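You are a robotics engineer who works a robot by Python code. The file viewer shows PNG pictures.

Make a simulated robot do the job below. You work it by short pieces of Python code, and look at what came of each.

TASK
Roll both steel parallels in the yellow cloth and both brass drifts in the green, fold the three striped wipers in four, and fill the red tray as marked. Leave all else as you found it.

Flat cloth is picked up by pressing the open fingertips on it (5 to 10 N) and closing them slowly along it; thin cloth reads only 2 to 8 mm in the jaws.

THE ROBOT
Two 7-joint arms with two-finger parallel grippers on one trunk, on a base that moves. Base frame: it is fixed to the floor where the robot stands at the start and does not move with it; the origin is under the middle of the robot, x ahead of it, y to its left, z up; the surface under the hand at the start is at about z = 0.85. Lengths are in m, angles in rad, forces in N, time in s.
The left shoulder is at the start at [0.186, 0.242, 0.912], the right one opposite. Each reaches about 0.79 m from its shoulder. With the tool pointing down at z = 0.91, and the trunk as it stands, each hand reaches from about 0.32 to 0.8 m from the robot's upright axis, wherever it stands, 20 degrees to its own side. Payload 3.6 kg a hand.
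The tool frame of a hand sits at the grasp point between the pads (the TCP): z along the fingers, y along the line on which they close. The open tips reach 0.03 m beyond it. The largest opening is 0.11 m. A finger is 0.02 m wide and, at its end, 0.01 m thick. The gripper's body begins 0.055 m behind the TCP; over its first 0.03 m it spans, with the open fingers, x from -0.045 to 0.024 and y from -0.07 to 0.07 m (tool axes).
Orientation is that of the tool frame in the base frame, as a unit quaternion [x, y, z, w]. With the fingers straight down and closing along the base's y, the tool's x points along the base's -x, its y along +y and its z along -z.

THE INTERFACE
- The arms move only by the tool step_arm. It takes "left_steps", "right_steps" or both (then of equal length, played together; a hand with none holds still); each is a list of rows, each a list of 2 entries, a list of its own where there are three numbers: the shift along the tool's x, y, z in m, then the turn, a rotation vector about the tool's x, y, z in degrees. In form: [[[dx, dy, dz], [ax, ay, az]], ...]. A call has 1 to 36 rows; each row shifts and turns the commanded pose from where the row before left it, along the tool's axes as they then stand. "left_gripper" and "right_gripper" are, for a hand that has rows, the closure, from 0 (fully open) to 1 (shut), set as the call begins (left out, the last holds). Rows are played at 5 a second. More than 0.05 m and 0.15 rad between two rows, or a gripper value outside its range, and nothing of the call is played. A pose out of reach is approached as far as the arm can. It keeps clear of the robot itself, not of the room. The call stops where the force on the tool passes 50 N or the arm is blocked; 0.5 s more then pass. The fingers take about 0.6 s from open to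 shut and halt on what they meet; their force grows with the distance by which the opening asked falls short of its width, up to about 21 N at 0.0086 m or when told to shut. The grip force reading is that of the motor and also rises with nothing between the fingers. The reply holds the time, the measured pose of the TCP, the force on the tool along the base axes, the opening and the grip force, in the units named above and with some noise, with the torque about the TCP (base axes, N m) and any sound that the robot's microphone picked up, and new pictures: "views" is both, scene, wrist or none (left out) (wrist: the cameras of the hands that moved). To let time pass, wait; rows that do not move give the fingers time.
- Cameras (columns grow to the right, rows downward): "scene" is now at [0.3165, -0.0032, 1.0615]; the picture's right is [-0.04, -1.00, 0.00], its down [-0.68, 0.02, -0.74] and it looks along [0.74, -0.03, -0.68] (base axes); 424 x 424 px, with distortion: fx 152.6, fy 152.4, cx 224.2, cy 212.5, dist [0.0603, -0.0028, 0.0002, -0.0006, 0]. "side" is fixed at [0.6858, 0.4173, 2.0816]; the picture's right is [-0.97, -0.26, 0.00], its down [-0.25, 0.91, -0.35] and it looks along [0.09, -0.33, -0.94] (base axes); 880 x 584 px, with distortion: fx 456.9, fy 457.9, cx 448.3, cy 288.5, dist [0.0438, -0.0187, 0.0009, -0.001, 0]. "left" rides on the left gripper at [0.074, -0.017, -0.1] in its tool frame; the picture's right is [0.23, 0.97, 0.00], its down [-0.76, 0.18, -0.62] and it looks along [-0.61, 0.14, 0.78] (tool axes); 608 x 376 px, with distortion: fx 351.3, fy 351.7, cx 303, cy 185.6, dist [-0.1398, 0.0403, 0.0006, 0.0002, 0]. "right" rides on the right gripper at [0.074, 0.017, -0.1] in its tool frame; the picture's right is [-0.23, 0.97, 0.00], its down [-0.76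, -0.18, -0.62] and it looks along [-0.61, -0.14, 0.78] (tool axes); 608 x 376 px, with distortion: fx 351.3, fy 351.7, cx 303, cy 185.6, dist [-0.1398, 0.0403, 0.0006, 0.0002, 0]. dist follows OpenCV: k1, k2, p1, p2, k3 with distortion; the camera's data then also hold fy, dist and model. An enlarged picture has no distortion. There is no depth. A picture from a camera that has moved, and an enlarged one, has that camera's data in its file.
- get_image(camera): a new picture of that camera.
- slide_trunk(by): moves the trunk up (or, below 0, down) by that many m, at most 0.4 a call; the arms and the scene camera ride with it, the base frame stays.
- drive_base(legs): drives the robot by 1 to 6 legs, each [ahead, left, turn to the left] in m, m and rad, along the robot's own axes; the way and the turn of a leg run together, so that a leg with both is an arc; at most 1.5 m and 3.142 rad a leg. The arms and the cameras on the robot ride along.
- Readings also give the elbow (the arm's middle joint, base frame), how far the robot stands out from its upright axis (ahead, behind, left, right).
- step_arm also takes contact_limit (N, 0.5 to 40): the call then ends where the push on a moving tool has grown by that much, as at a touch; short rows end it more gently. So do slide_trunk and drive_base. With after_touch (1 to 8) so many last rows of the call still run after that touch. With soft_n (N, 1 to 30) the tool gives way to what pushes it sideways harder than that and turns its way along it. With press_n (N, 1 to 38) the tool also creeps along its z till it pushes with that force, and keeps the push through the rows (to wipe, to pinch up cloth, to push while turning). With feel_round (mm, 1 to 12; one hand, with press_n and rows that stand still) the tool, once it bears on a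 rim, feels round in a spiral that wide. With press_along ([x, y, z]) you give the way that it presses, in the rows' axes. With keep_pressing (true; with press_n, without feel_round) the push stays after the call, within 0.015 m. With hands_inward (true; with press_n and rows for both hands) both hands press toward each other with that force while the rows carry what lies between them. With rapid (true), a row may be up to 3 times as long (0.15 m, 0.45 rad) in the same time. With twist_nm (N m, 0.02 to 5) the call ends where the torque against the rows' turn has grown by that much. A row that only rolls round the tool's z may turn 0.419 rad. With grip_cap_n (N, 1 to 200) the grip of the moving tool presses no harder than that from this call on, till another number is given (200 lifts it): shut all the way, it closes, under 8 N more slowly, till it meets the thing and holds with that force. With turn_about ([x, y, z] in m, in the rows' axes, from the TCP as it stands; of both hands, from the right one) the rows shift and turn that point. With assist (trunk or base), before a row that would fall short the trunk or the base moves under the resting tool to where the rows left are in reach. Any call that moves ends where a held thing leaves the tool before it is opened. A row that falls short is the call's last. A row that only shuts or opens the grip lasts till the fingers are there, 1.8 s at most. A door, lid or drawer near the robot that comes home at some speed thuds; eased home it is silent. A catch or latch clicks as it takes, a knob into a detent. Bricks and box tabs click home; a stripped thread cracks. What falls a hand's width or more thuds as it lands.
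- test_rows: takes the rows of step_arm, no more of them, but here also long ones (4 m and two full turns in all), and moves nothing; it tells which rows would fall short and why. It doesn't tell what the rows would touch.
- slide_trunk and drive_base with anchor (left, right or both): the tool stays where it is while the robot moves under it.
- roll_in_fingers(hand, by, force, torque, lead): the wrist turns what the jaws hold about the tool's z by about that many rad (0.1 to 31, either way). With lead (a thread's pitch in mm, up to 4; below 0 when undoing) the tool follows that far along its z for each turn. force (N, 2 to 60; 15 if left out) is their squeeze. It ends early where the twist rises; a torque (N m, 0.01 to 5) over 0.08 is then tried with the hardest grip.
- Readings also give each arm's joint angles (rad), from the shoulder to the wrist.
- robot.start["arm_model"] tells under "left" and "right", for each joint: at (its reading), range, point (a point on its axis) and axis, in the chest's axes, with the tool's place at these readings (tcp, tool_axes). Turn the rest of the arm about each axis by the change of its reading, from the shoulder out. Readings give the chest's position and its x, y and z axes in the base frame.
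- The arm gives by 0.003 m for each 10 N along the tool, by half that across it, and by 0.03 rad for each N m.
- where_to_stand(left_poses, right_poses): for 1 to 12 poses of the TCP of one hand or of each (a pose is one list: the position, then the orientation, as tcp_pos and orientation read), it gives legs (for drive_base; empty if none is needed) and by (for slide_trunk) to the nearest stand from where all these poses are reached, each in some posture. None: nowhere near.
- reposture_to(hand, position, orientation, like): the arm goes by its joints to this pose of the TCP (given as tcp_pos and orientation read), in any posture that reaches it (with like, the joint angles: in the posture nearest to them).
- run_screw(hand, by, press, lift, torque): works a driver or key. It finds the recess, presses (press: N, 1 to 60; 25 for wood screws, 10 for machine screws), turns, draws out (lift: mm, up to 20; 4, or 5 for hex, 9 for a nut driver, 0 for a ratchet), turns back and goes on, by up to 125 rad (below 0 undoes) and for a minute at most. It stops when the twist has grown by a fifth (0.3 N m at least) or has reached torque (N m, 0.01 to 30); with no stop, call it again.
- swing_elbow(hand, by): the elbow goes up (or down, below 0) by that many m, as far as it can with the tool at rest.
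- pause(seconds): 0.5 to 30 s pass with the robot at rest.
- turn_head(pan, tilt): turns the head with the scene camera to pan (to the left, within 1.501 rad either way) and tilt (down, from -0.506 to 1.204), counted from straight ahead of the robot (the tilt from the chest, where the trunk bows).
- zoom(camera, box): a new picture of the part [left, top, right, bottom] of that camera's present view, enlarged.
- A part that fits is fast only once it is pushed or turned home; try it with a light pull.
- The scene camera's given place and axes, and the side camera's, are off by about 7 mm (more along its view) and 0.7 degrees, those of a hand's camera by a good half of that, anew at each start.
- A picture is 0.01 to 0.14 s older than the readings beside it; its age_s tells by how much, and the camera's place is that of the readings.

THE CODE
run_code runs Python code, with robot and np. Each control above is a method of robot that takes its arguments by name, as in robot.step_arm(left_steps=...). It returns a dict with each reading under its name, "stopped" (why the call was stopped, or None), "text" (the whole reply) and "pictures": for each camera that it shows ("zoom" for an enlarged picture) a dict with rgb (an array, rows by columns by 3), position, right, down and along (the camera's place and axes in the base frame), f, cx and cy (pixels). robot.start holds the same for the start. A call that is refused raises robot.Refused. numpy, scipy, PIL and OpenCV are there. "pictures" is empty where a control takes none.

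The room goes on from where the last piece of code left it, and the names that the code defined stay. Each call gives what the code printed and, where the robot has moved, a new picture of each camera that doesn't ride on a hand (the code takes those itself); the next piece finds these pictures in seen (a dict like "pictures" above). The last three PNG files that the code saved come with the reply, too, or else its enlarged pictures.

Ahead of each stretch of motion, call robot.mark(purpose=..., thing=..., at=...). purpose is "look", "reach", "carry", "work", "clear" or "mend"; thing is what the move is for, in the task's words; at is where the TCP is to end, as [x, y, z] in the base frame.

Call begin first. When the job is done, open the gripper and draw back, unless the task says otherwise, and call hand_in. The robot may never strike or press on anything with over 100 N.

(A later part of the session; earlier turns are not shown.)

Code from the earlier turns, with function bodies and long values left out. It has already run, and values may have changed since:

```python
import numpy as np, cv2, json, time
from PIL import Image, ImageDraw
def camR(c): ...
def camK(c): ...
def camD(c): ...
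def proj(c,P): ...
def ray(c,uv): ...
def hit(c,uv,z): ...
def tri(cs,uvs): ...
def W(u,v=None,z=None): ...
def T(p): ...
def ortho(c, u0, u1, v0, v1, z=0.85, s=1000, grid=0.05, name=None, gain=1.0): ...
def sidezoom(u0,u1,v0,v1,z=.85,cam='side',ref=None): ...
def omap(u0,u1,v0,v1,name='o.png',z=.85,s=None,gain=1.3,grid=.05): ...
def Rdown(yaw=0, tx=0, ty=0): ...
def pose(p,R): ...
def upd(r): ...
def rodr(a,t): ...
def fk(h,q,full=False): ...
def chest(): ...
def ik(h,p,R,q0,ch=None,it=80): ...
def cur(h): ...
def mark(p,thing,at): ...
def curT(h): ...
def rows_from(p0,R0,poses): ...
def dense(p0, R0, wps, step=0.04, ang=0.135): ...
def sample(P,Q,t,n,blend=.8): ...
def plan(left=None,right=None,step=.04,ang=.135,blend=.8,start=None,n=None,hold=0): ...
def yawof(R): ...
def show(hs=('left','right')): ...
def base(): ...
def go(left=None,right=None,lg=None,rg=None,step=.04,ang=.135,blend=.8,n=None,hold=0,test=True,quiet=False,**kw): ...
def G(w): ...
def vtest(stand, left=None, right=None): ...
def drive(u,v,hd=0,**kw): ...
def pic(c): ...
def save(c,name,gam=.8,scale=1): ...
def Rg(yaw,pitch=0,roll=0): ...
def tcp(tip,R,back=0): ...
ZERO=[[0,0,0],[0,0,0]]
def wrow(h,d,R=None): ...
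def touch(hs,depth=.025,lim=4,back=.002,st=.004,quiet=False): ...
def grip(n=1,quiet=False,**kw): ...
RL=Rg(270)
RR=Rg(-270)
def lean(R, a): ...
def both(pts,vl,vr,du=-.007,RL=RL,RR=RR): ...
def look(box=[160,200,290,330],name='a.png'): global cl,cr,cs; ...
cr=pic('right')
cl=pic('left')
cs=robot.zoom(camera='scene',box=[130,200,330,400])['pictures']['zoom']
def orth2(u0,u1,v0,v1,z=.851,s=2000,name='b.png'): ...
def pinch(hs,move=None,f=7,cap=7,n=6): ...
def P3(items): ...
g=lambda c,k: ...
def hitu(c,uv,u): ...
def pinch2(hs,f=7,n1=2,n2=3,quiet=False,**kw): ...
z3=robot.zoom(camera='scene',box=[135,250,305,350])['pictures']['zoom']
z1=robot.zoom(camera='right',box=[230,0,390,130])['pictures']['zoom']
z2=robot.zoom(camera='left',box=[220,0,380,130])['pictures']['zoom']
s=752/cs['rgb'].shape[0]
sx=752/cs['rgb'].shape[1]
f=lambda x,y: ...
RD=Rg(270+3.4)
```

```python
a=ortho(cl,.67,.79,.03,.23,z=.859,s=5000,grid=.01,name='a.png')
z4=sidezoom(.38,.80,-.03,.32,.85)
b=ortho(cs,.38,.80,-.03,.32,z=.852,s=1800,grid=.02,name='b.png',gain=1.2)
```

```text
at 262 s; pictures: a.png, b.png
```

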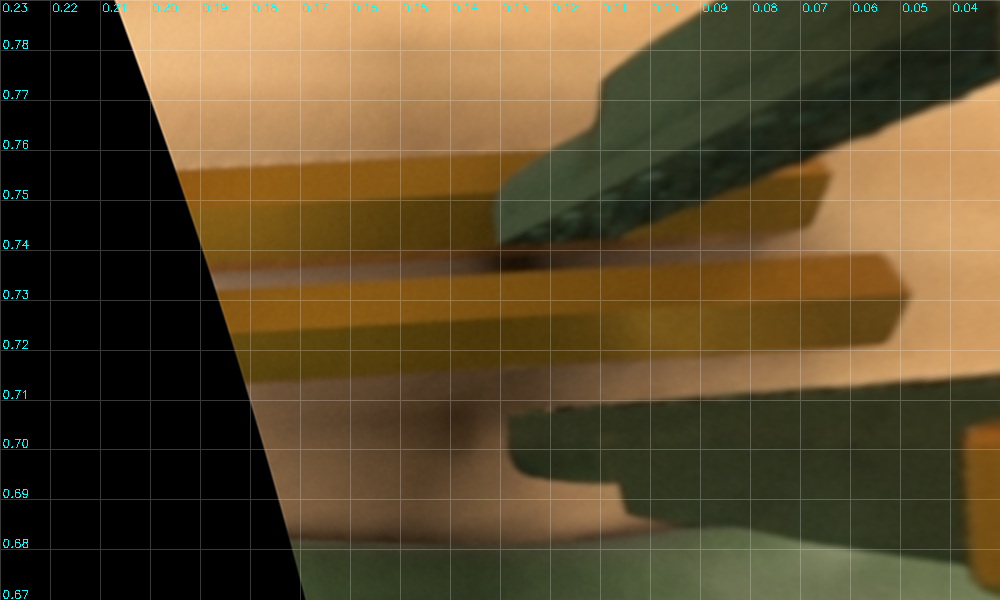

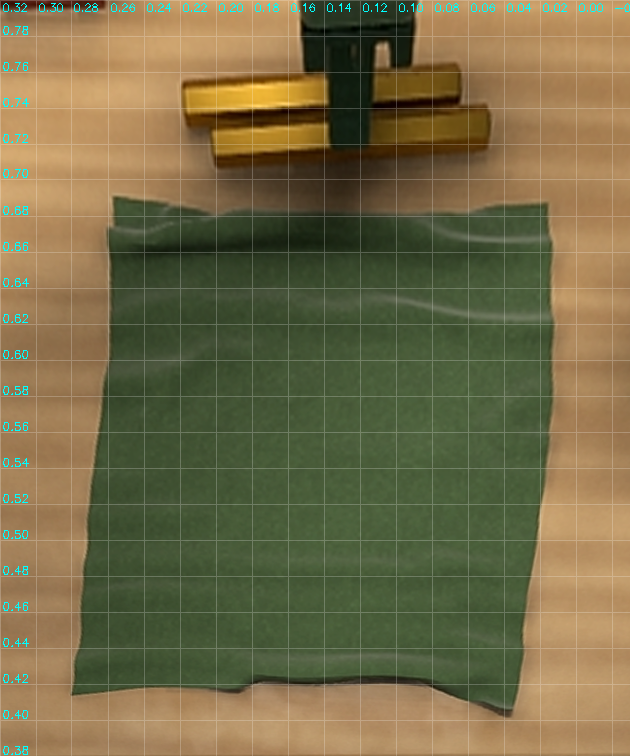

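```python
RD=Rg(273)
mark('reach','brass drift',[.721,.127,.8835])
r=go(left=[([.721,.127,.903],RD)],step=.012,quiet=True)
r=go(left=[([.721,.127,.8835],RD)],step=.005,contact_limit=14)
look([170,215,270,315])
```

```text
STOPPED stopped in row 4 (left hand): the force on the tool changed by as much as was asked; the commanded pose now lies on the row's line, as far along as the tool got
t 263.7 rows 4 {"left joints allow a turn about the tool's z of": [5.061, -1.047], 'stopped in row 4 (left hand)': "the force on the tool changed by as much as was asked; the commanded pose now lies on the row's line, as far along as the tool got"}
left uvz [0.7222 0.1267 0.8977] yaw -87.1 z [ 0.01 -0.   -1.  ] F [1.7 0.1 2. ] open 0.0268 gf 0.3 q [ 1.42 -0.03 -1.56  0.92 -2.32  1.7   2.06]
at 264 s; pictures: scene, side, a.png
```

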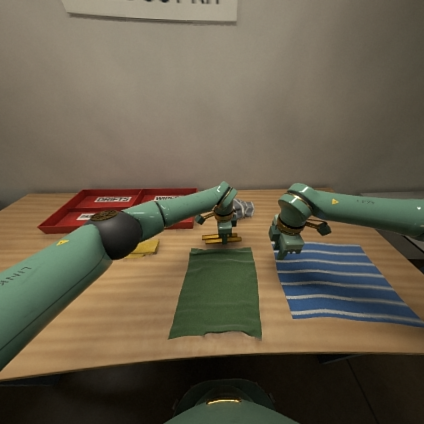

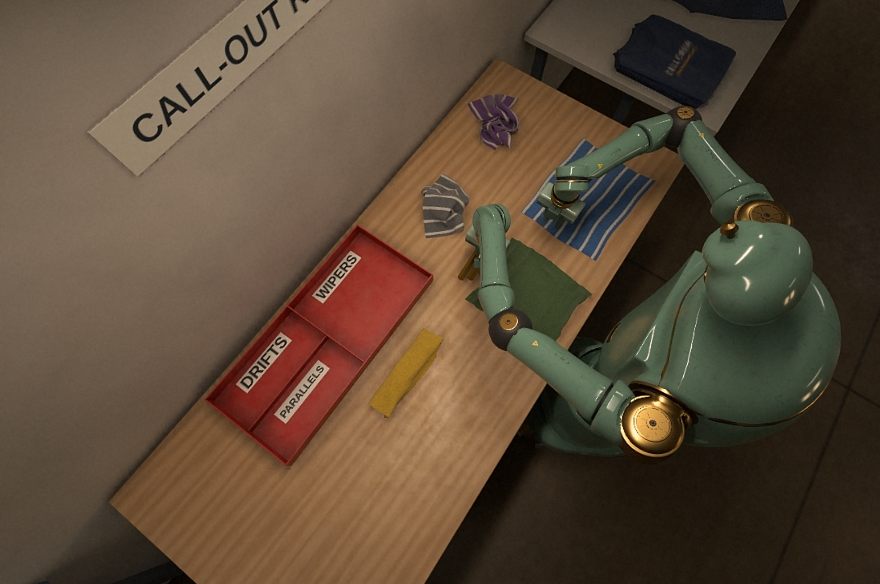

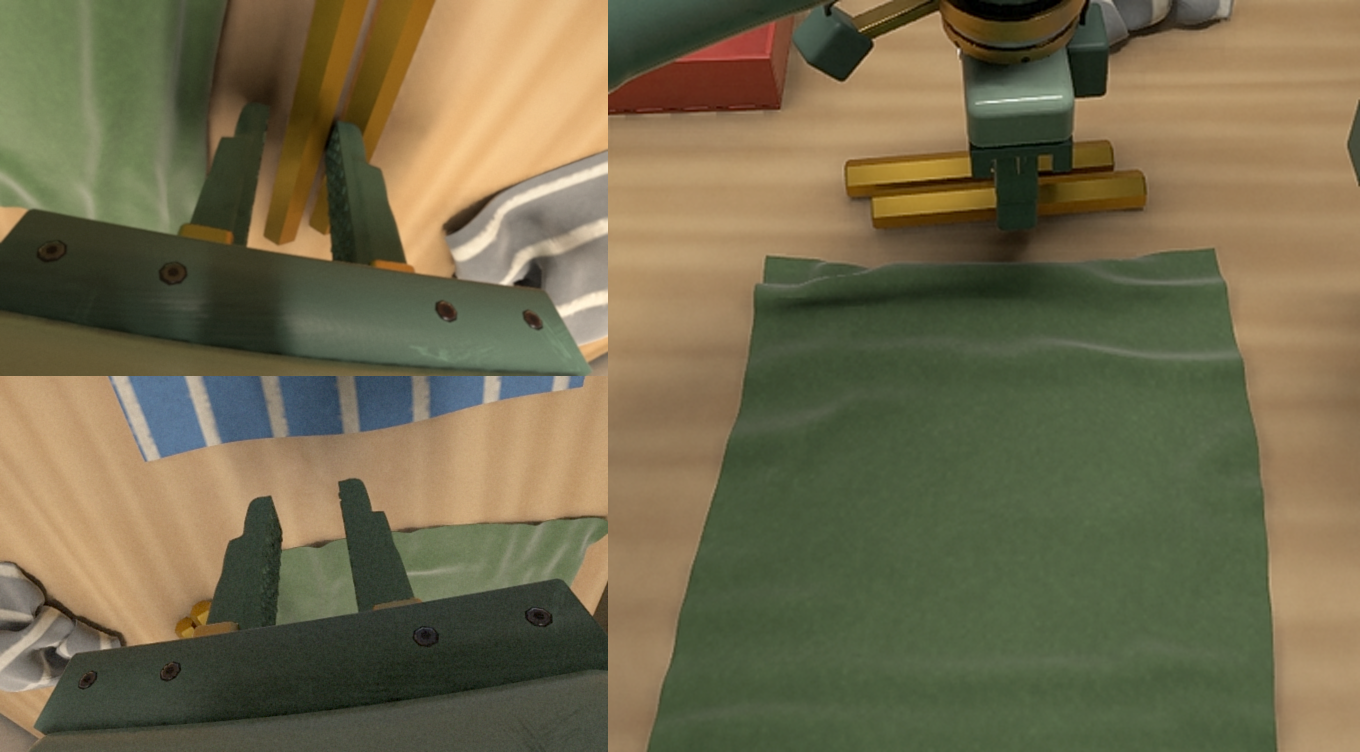

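```python
r=go(left=[([.716,.1265,.8965],RD),([.7085,.126,.8955],RD)],step=.005)
look([170,215,270,315])
a=ortho(cl,.67,.79,.03,.23,z=.859,s=5000,grid=.01,name='b.png')
```

```text
t 264.7 rows 3 {"left joints allow a turn about the tool's z of": [5.236, -1.047]}
left uvz [0.708  0.1265 0.8979] yaw -87.1 z [ 0. -0. -1.] F [ 2.2 -0.3  7.3] open 0.0269 gf 0.8 q [ 1.42  0.01 -1.56  1.01 -2.33  1.71  2.12]
at 265 s; pictures: scene, side, a.png, b.png
```

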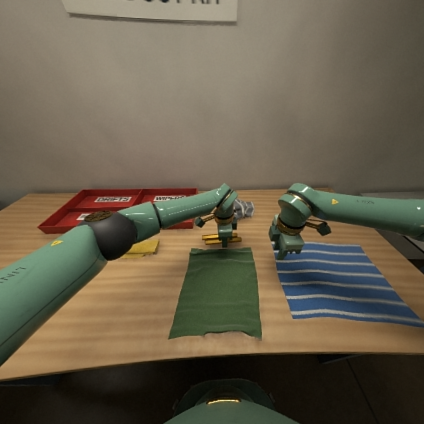

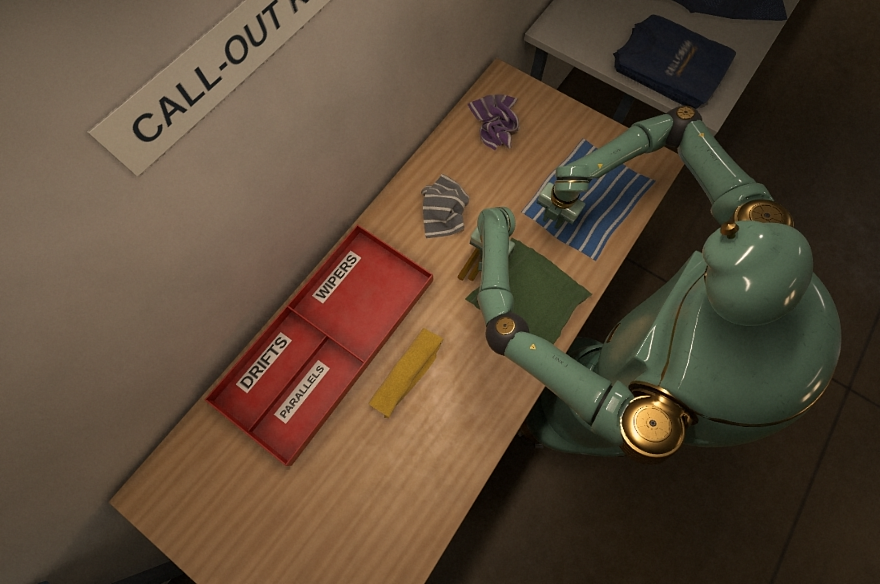

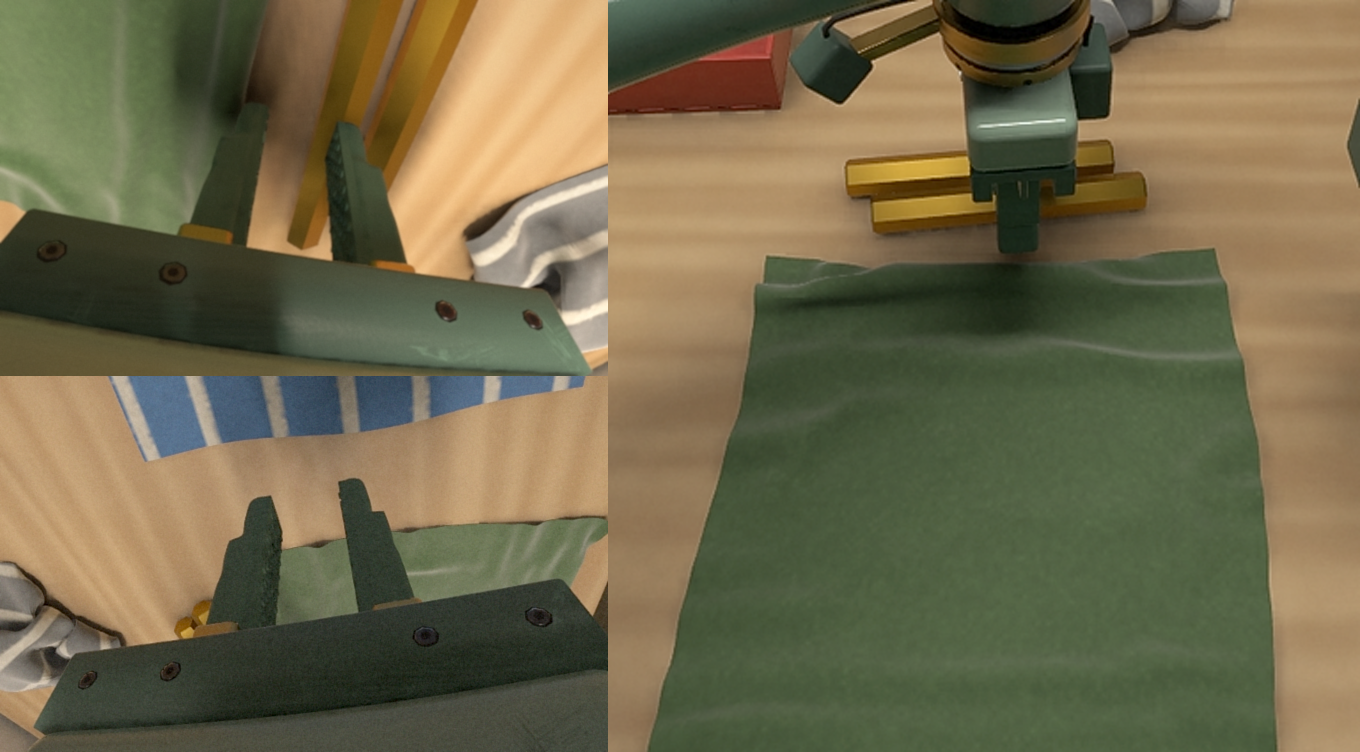

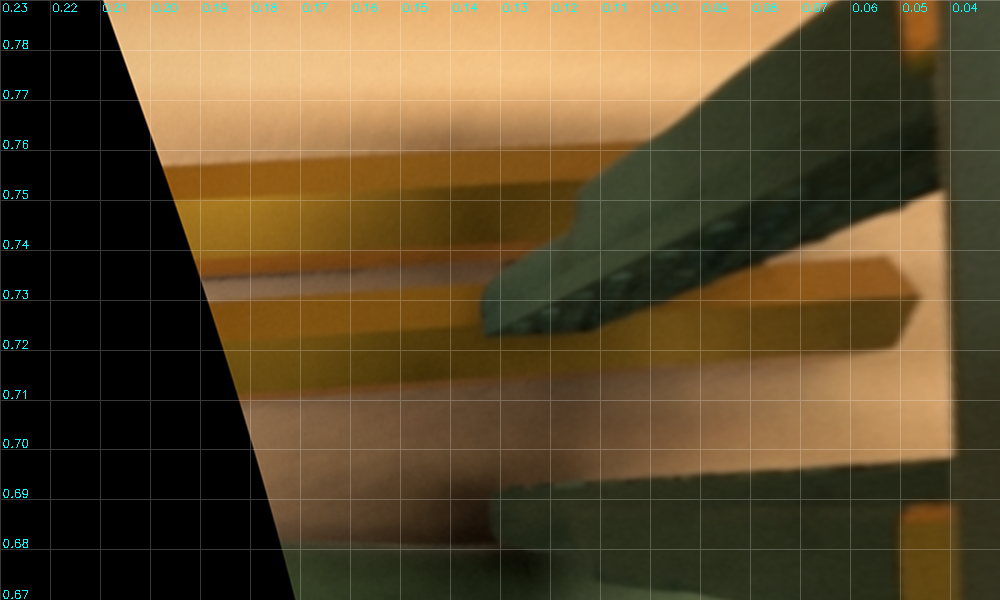

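```python
mark('reach','brass drift',[.7505,.142,.884])
r=go(left=[([.710,.128,.912],RD,.015),([.735,.20,.915],RD),([.7432,.222,.905],RD,.02),([.7432,.222,.8845],RD,.01)],lg=G(.037),step=.035,blend=.4)
look([170,215,270,315])
a=ortho(cl,.67,.79,.10,.30,z=.859,s=5000,grid=.01,name='b.png')
```

```text
t 266.6 rows 7 {"left joints allow a turn about the tool's z of": [5.061, -1.222]}
left uvz [0.7419 0.2225 0.8811] yaw -86.9 z [-0.01  0.   -1.  ] F [ 0.7 -0.4  0.2] open 0.037 gf 0.0 q [ 1.4   0.19 -1.56  1.   -2.28  1.67  1.95]
at 267 s; pictures: scene, side, a.png, b.png
```

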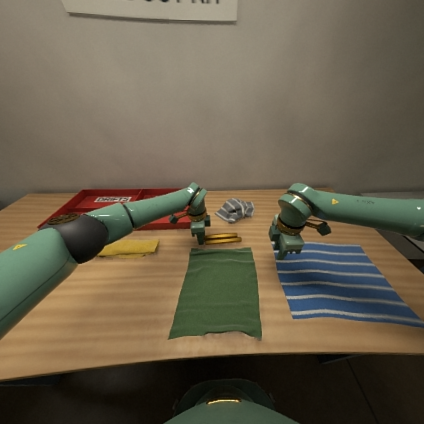

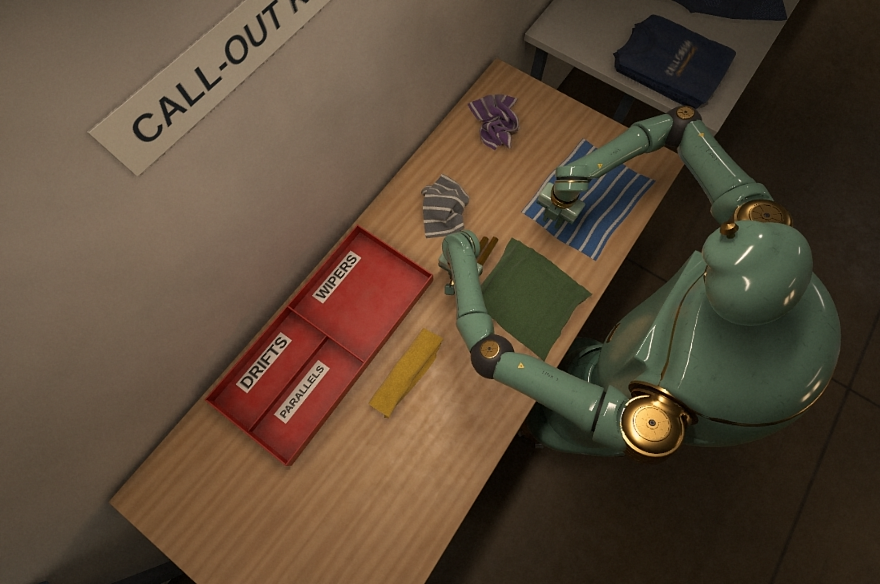

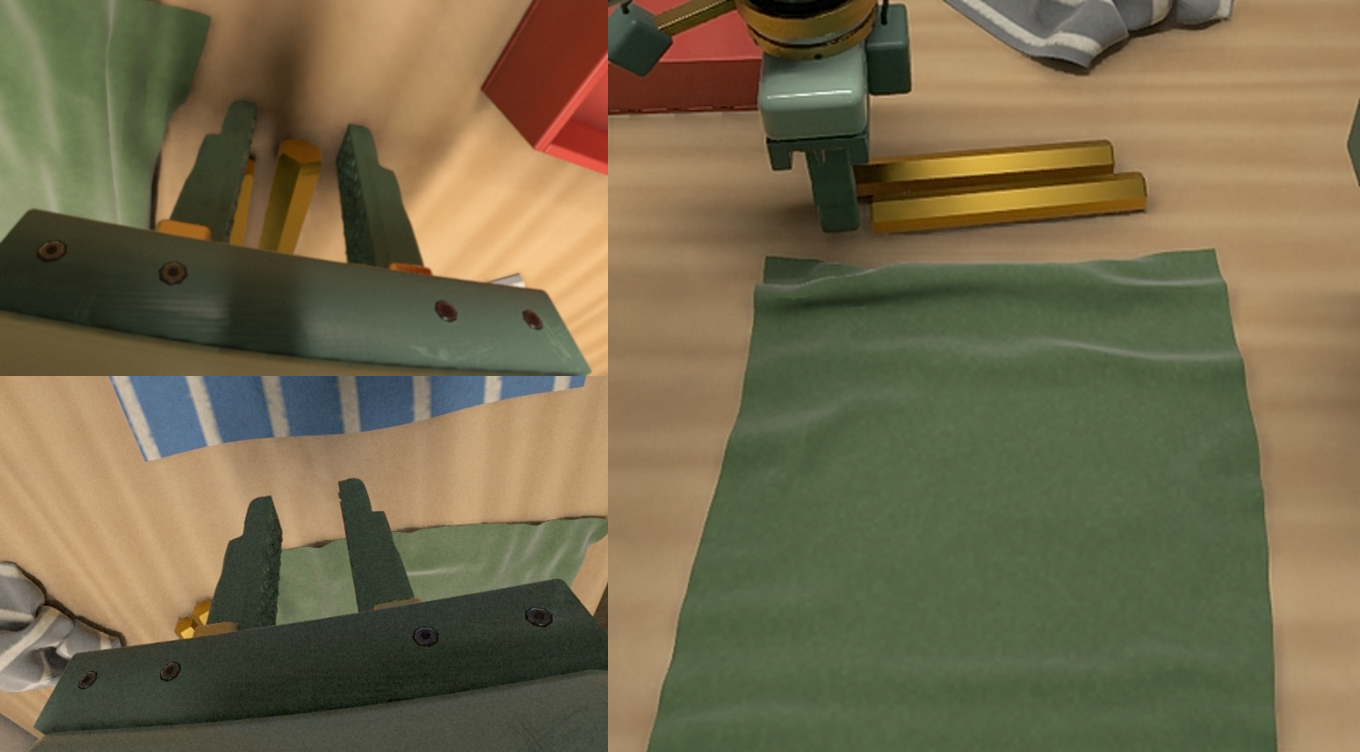

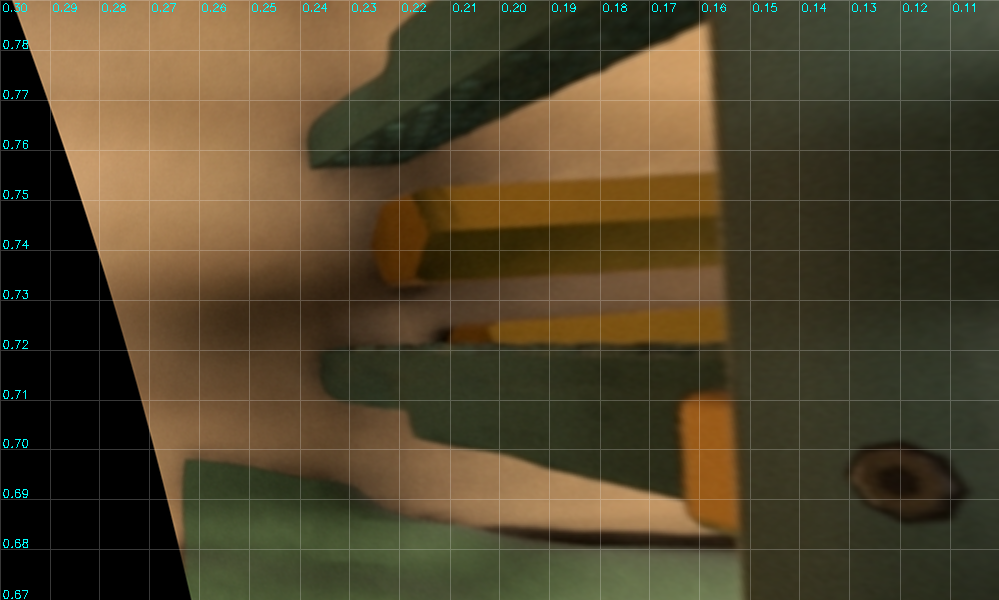

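```python
r=go(left=[([.7432,.21,.8835],RD),([.7478,.150,.8835],RD),([.7495,.143,.8835],RD,.008)],step=.015,quiet=True)
grip(1,left=1)
look([170,215,290,335])
```

```text
left uvz [0.7495 0.1424 0.8837] yaw -86.9 z [ 0.  0. -1.] F [ 1.3 -0.1  1.2] open 0.0203 gf 21.2 q [ 1.41 -0.1  -1.56  0.67 -2.27  1.65  1.91]
at 269 s; pictures: scene, side, a.png
```

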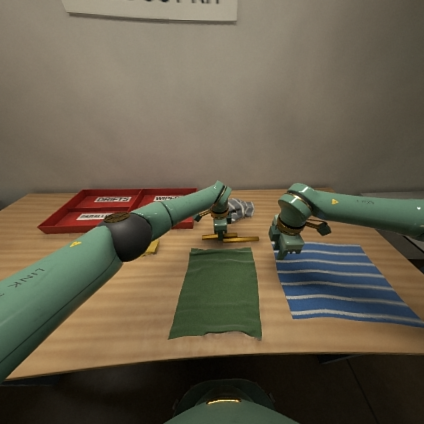

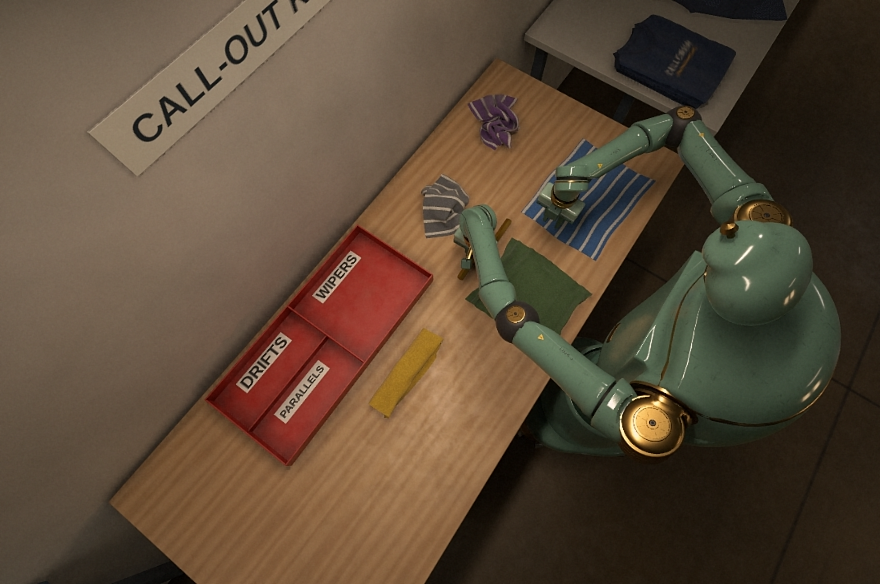

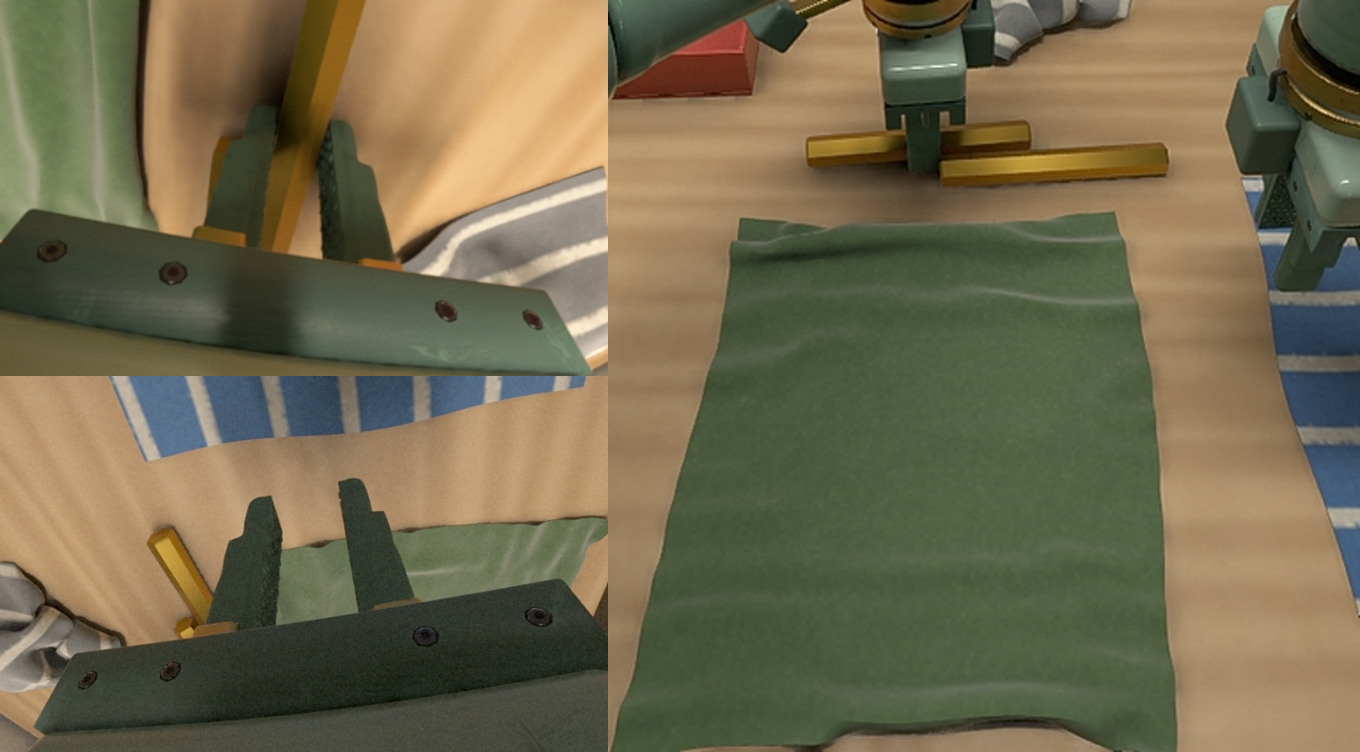

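```python
RS=Rg(268)
mark('carry','brass drift',[.590,.143,.8845])
r=go(left=[([.7495,.145,.905],RD,.02),([.73,.146,.925],RD),([.605,.143,.92],RS),([.590,.143,.90],RS,.02),([.590,.143,.8865],RS,.007)],step=.035)
r=touch(['left'],depth=.006,lim=4,back=0,st=.002)
```

```text
t 271.7 rows 9 {"left joints allow a turn about the tool's z of": [5.76, -0.873]}
left uvz [0.5898 0.1429 0.8876] yaw -91.9 z [-0.    0.01 -1.  ] F [ 0.3 -0.1 -3.2] open 0.0203 gf 20.6 q [ 1.37  0.23 -1.64  1.65 -2.44  1.76  2.44]
touch: stopped in row 3 (left hand): the force on the tool changed by as much as was asked; the commanded pose now lies on the row's line, as far along as the tool got {'stopped in row 3 (left hand)': "the force on the tool changed by as much as was asked; the commanded pose now lies on the row's line, as far along as the tool got"}
left uvz [0.5901 0.143  0.8838] yaw -91.9 z [-0. -0. -1.] F [ 0.3 -0.3 -2.4] open 0.0203 gf 21.3 q [ 1.36  0.23 -1.64  1.64 -2.44  1.75  2.44]
at 273 s; pictures: scene, side
```

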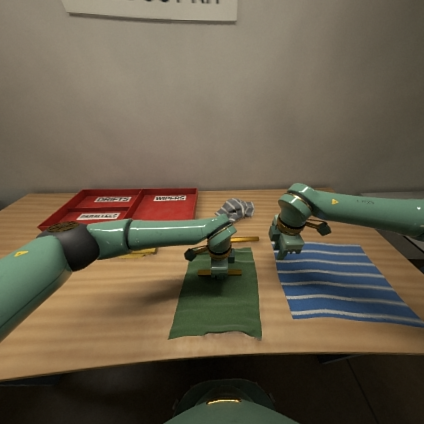

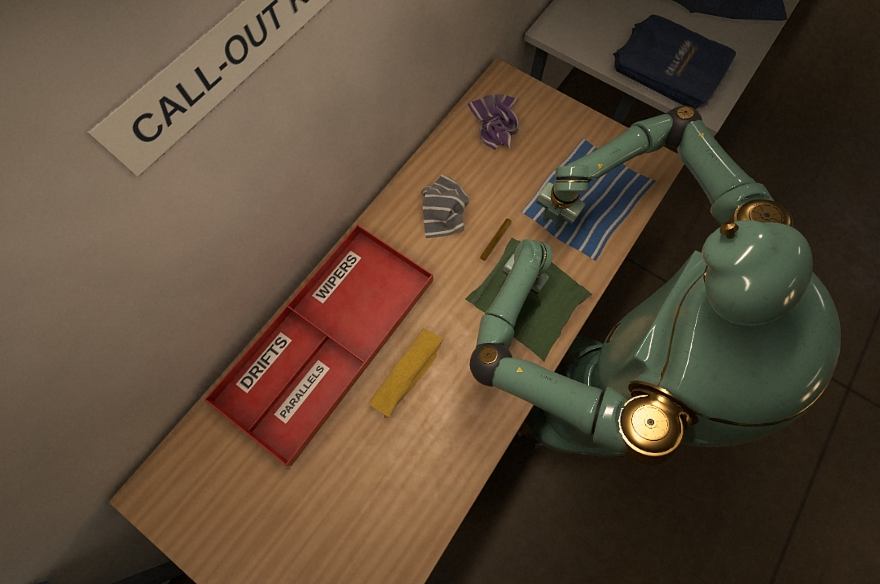

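```python
s=752/424;f=lambda x,y:[(x-608)/s,y/s]
print('scene',T(hit(cs,[f(941,172),f(1167,160)],.859)),'right cam end',T(hit(cr,[[160,538-376]],.859)))
mark('clear','brass drift',[.62,.32,.93])
grip(1,left=G(.033),quiet=True)
RD2=Rg(-270+2.5)
mark('reach','brass drift',[.714,.055,.91])
r=go(left=[([.590,.143,.915],RS,.02),([.60,.22,.935],RL),([.62,.32,.93],RL)],right=[([.66,-.04,.945],RR),([.712,.04,.925],RD2),([.714,.055,.912],RD2)],rg=G(.036),step=.035,n=8)
look([170,215,290,335])
a=ortho(cr,.67,.77,-.04,.16,z=.859,s=5000,grid=.01,name='b.png',gain=1.3)
```

```text
scene [[ 0.7162  0.1262  0.859 ]
 [ 0.7207 -0.0249  0.859 ]] right cam end [[ 0.7172 -0.0188  0.859 ]]
t 276.3 rows 8 {"left joints allow a turn about the tool's z of": [5.411, -1.222], "right joints allow a turn about the tool's z of": [1.222, -5.061]}
left uvz [0.6207 0.3206 0.9304] yaw -90.2 z [ 0.  0. -1.] F [ 0.5  0.1 -0.2] open 0.0334 gf 0.2 q [ 1.46  0.74 -1.59  1.87 -2.33  1.75  2.18]
right uvz [0.7135 0.0545 0.9119] yaw 92.5 z [ 0. -0. -1.] F [-0.2 -0.1 -0.3] open 0.0362 gf 0.0 q [ 1.46  0.3  -1.58  1.27 -2.29  1.72  1.99]
at 276 s; pictures: scene, side, a.png, b.png
```

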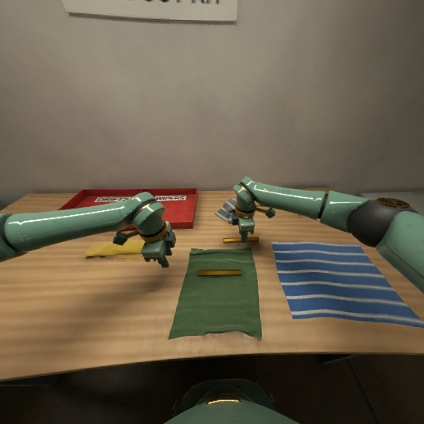

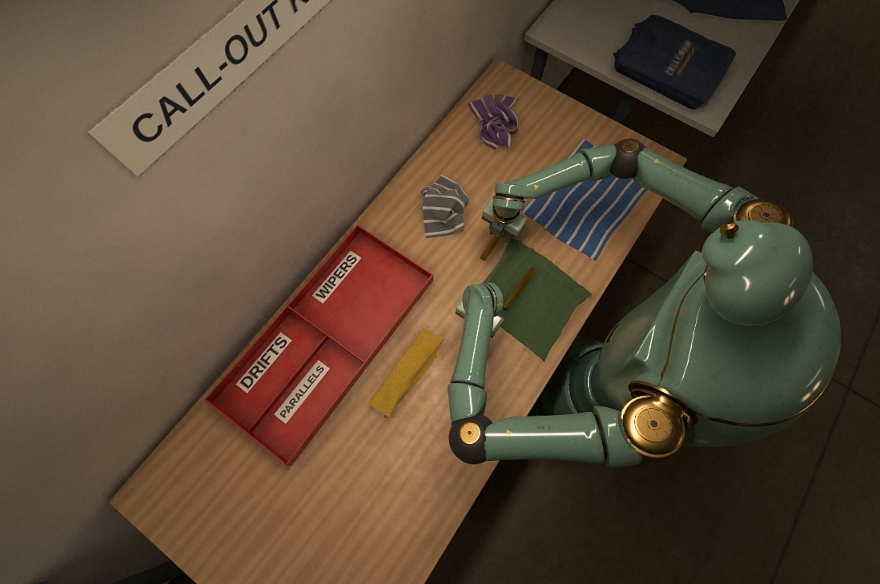

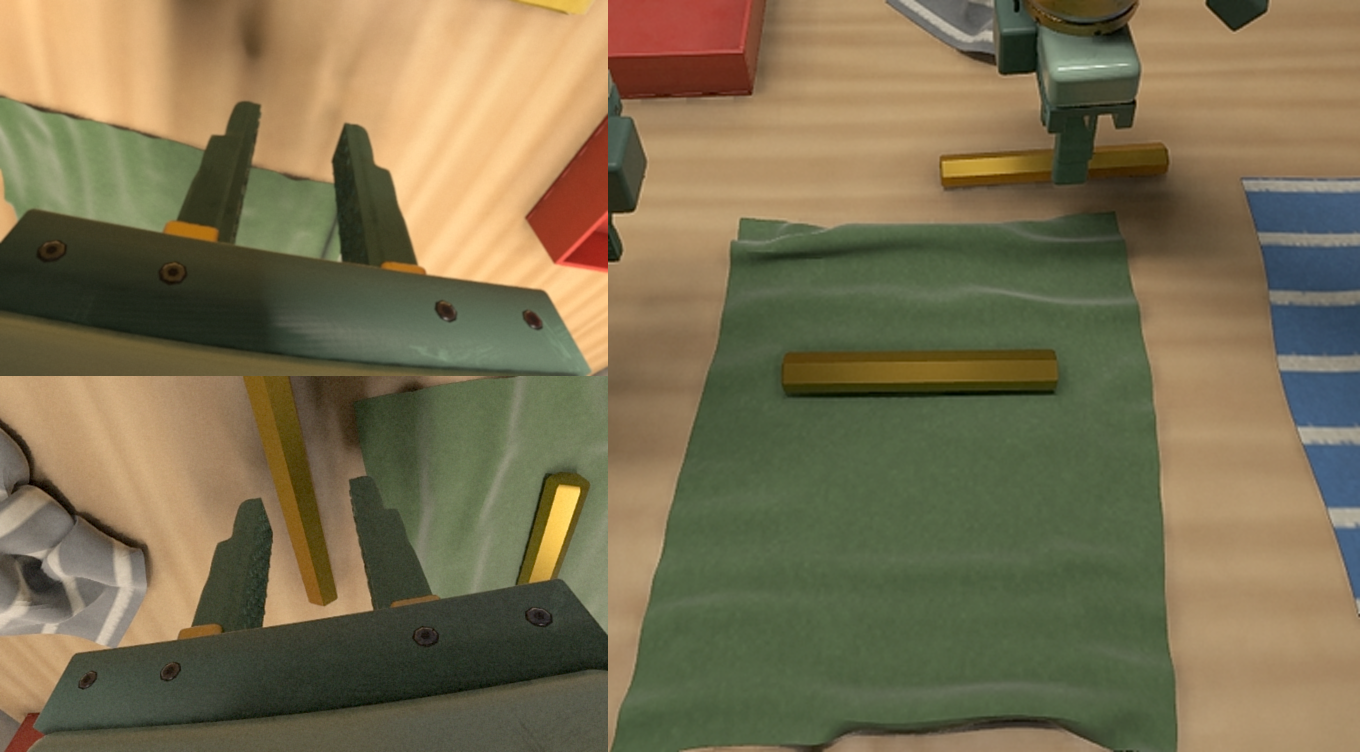

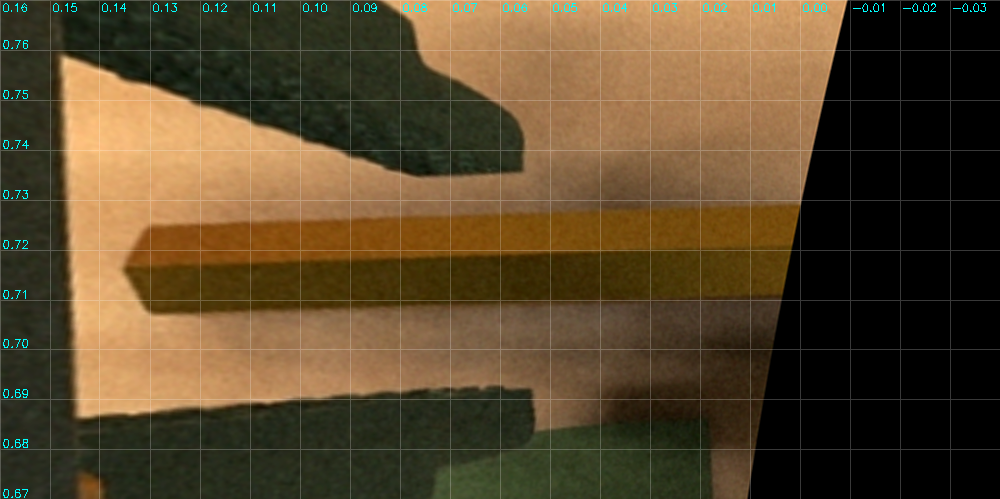

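```python
RD2=Rg(-270+1.8);RS2=Rg(-270-1.5)
r=go(right=[([.721,.053,.90],RD2),([.721,.053,.884],RD2)],step=.012,quiet=True)
grip(1,right=1)
print('drift1 in right cam',T(hit(cr,[[568,483-376],[543,580-376]],.866)))
mark('carry','brass drift',[.585,.143,.903])
r=go(right=[([.721,.053,.905],RD2,.02),([.70,.07,.93],RD2),([.60,.135,.93],RS2),([.584,.143,.915],RS2,.015)],step=.035)
look([170,235,270,335])
a=ortho(cr,.54,.64,.04,.24,z=.861,s=5000,grid=.01,name='b.png',gain=1.3)
```

```text
right uvz [0.7212 0.0537 0.8842] yaw 91.9 z [-0. -0. -1.] F [-0.1  0.3  0.4] open 0.0203 gf 21.2 q [ 1.41  0.26 -1.58  1.17 -2.29  1.67  1.96]
drift1 in right cam [[0.5869 0.0686 0.866 ]
 [0.5847 0.1322 0.866 ]]
t 280.2 rows 8 {"right joints allow a turn about the tool's z of": [0.698, -5.76]}
right uvz [0.5846 0.1431 0.9153] yaw 88.4 z [-0.  0. -1.] F [-0.1 -0.3 -3.6] open 0.0203 gf 21.2 q [ 1.4   0.22 -1.6   1.69 -2.44  1.83  2.51]
at 280 s; pictures: scene, side, a.png, b.png
```

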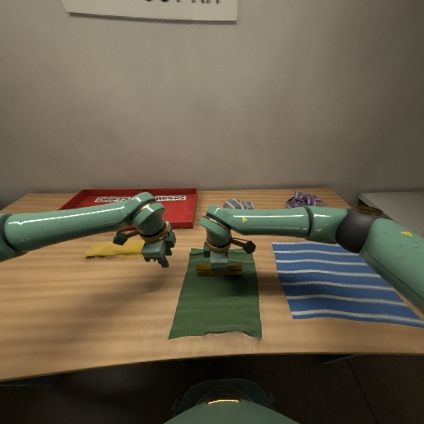

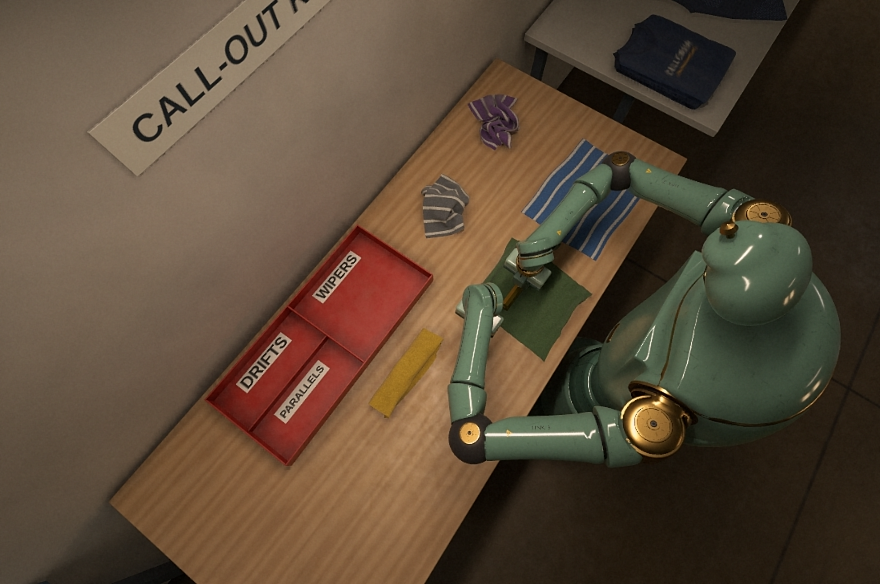

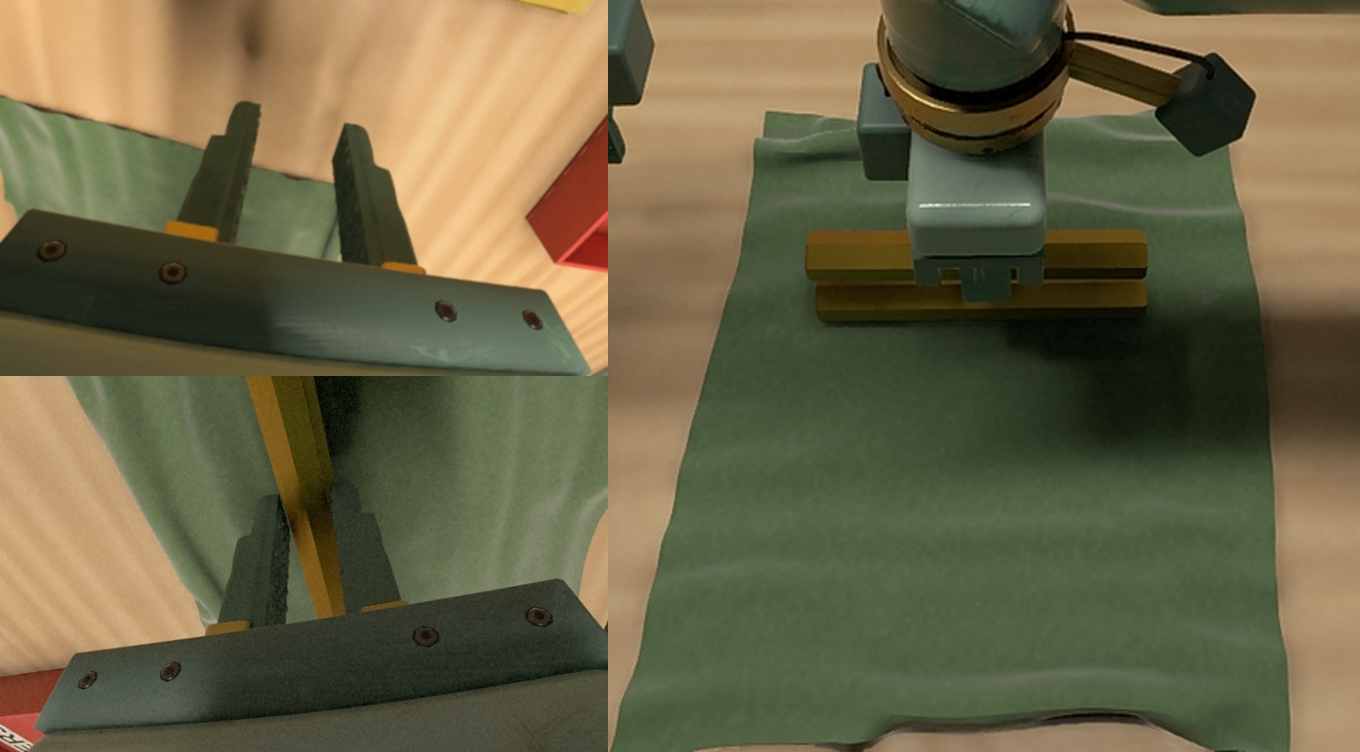

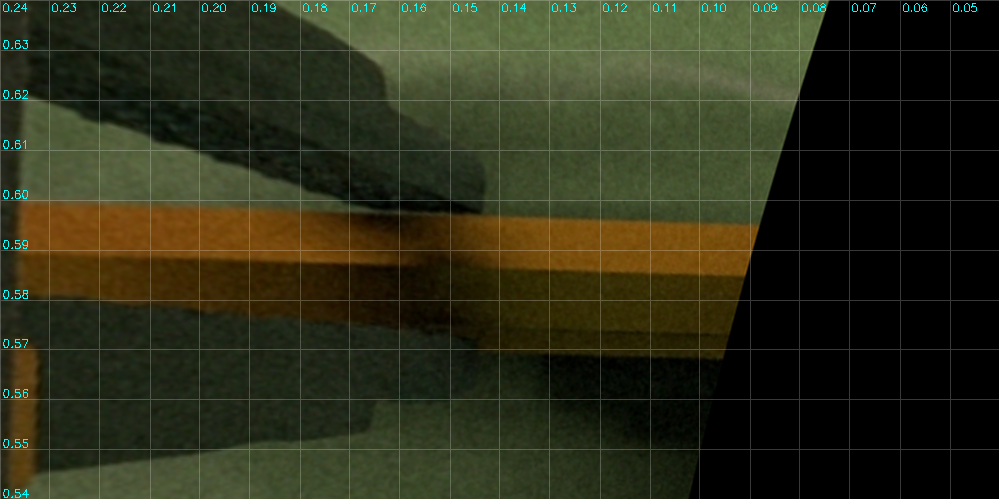

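```python
RS2=Rg(-270-1.9)
r=go(right=[([.5825,.143,.907],RS2)],step=.006)
r=touch(['right'],depth=.008,lim=4,back=0,st=.002)
look([170,235,270,335])
a=ortho(cr,.54,.64,.04,.24,z=.861,s=5000,grid=.01,name='b.png',gain=1.3)
```

```text
t 280.8 rows 2 {"right joints allow a turn about the tool's z of": [0.698, -5.76]}
right uvz [0.5824 0.1428 0.9073] yaw 88.4 z [ 0.01  0.   -1.  ] F [-0.2 -0.1 -3.7] open 0.0203 gf 20.7 q [ 1.39  0.22 -1.61  1.69 -2.45  1.82  2.52]
touch: stopped in row 4 (right hand): the force on the tool changed by as much as was asked; the commanded pose now lies on the row's line, as far along as the tool got {'stopped in row 4 (right hand)': "the force on the tool changed by as much as was asked; the commanded pose now lies on the row's line, as far along as the tool got"}
right uvz [0.5824 0.1428 0.9035] yaw 88.3 z [ 0.  0. -1.] F [-0.5 -0.3 -2.9] open 0.0203 gf 21.3 q [ 1.38  0.22 -1.61  1.68 -2.46  1.81  2.52]
at 282 s; pictures: scene, side, a.png, b.png
```

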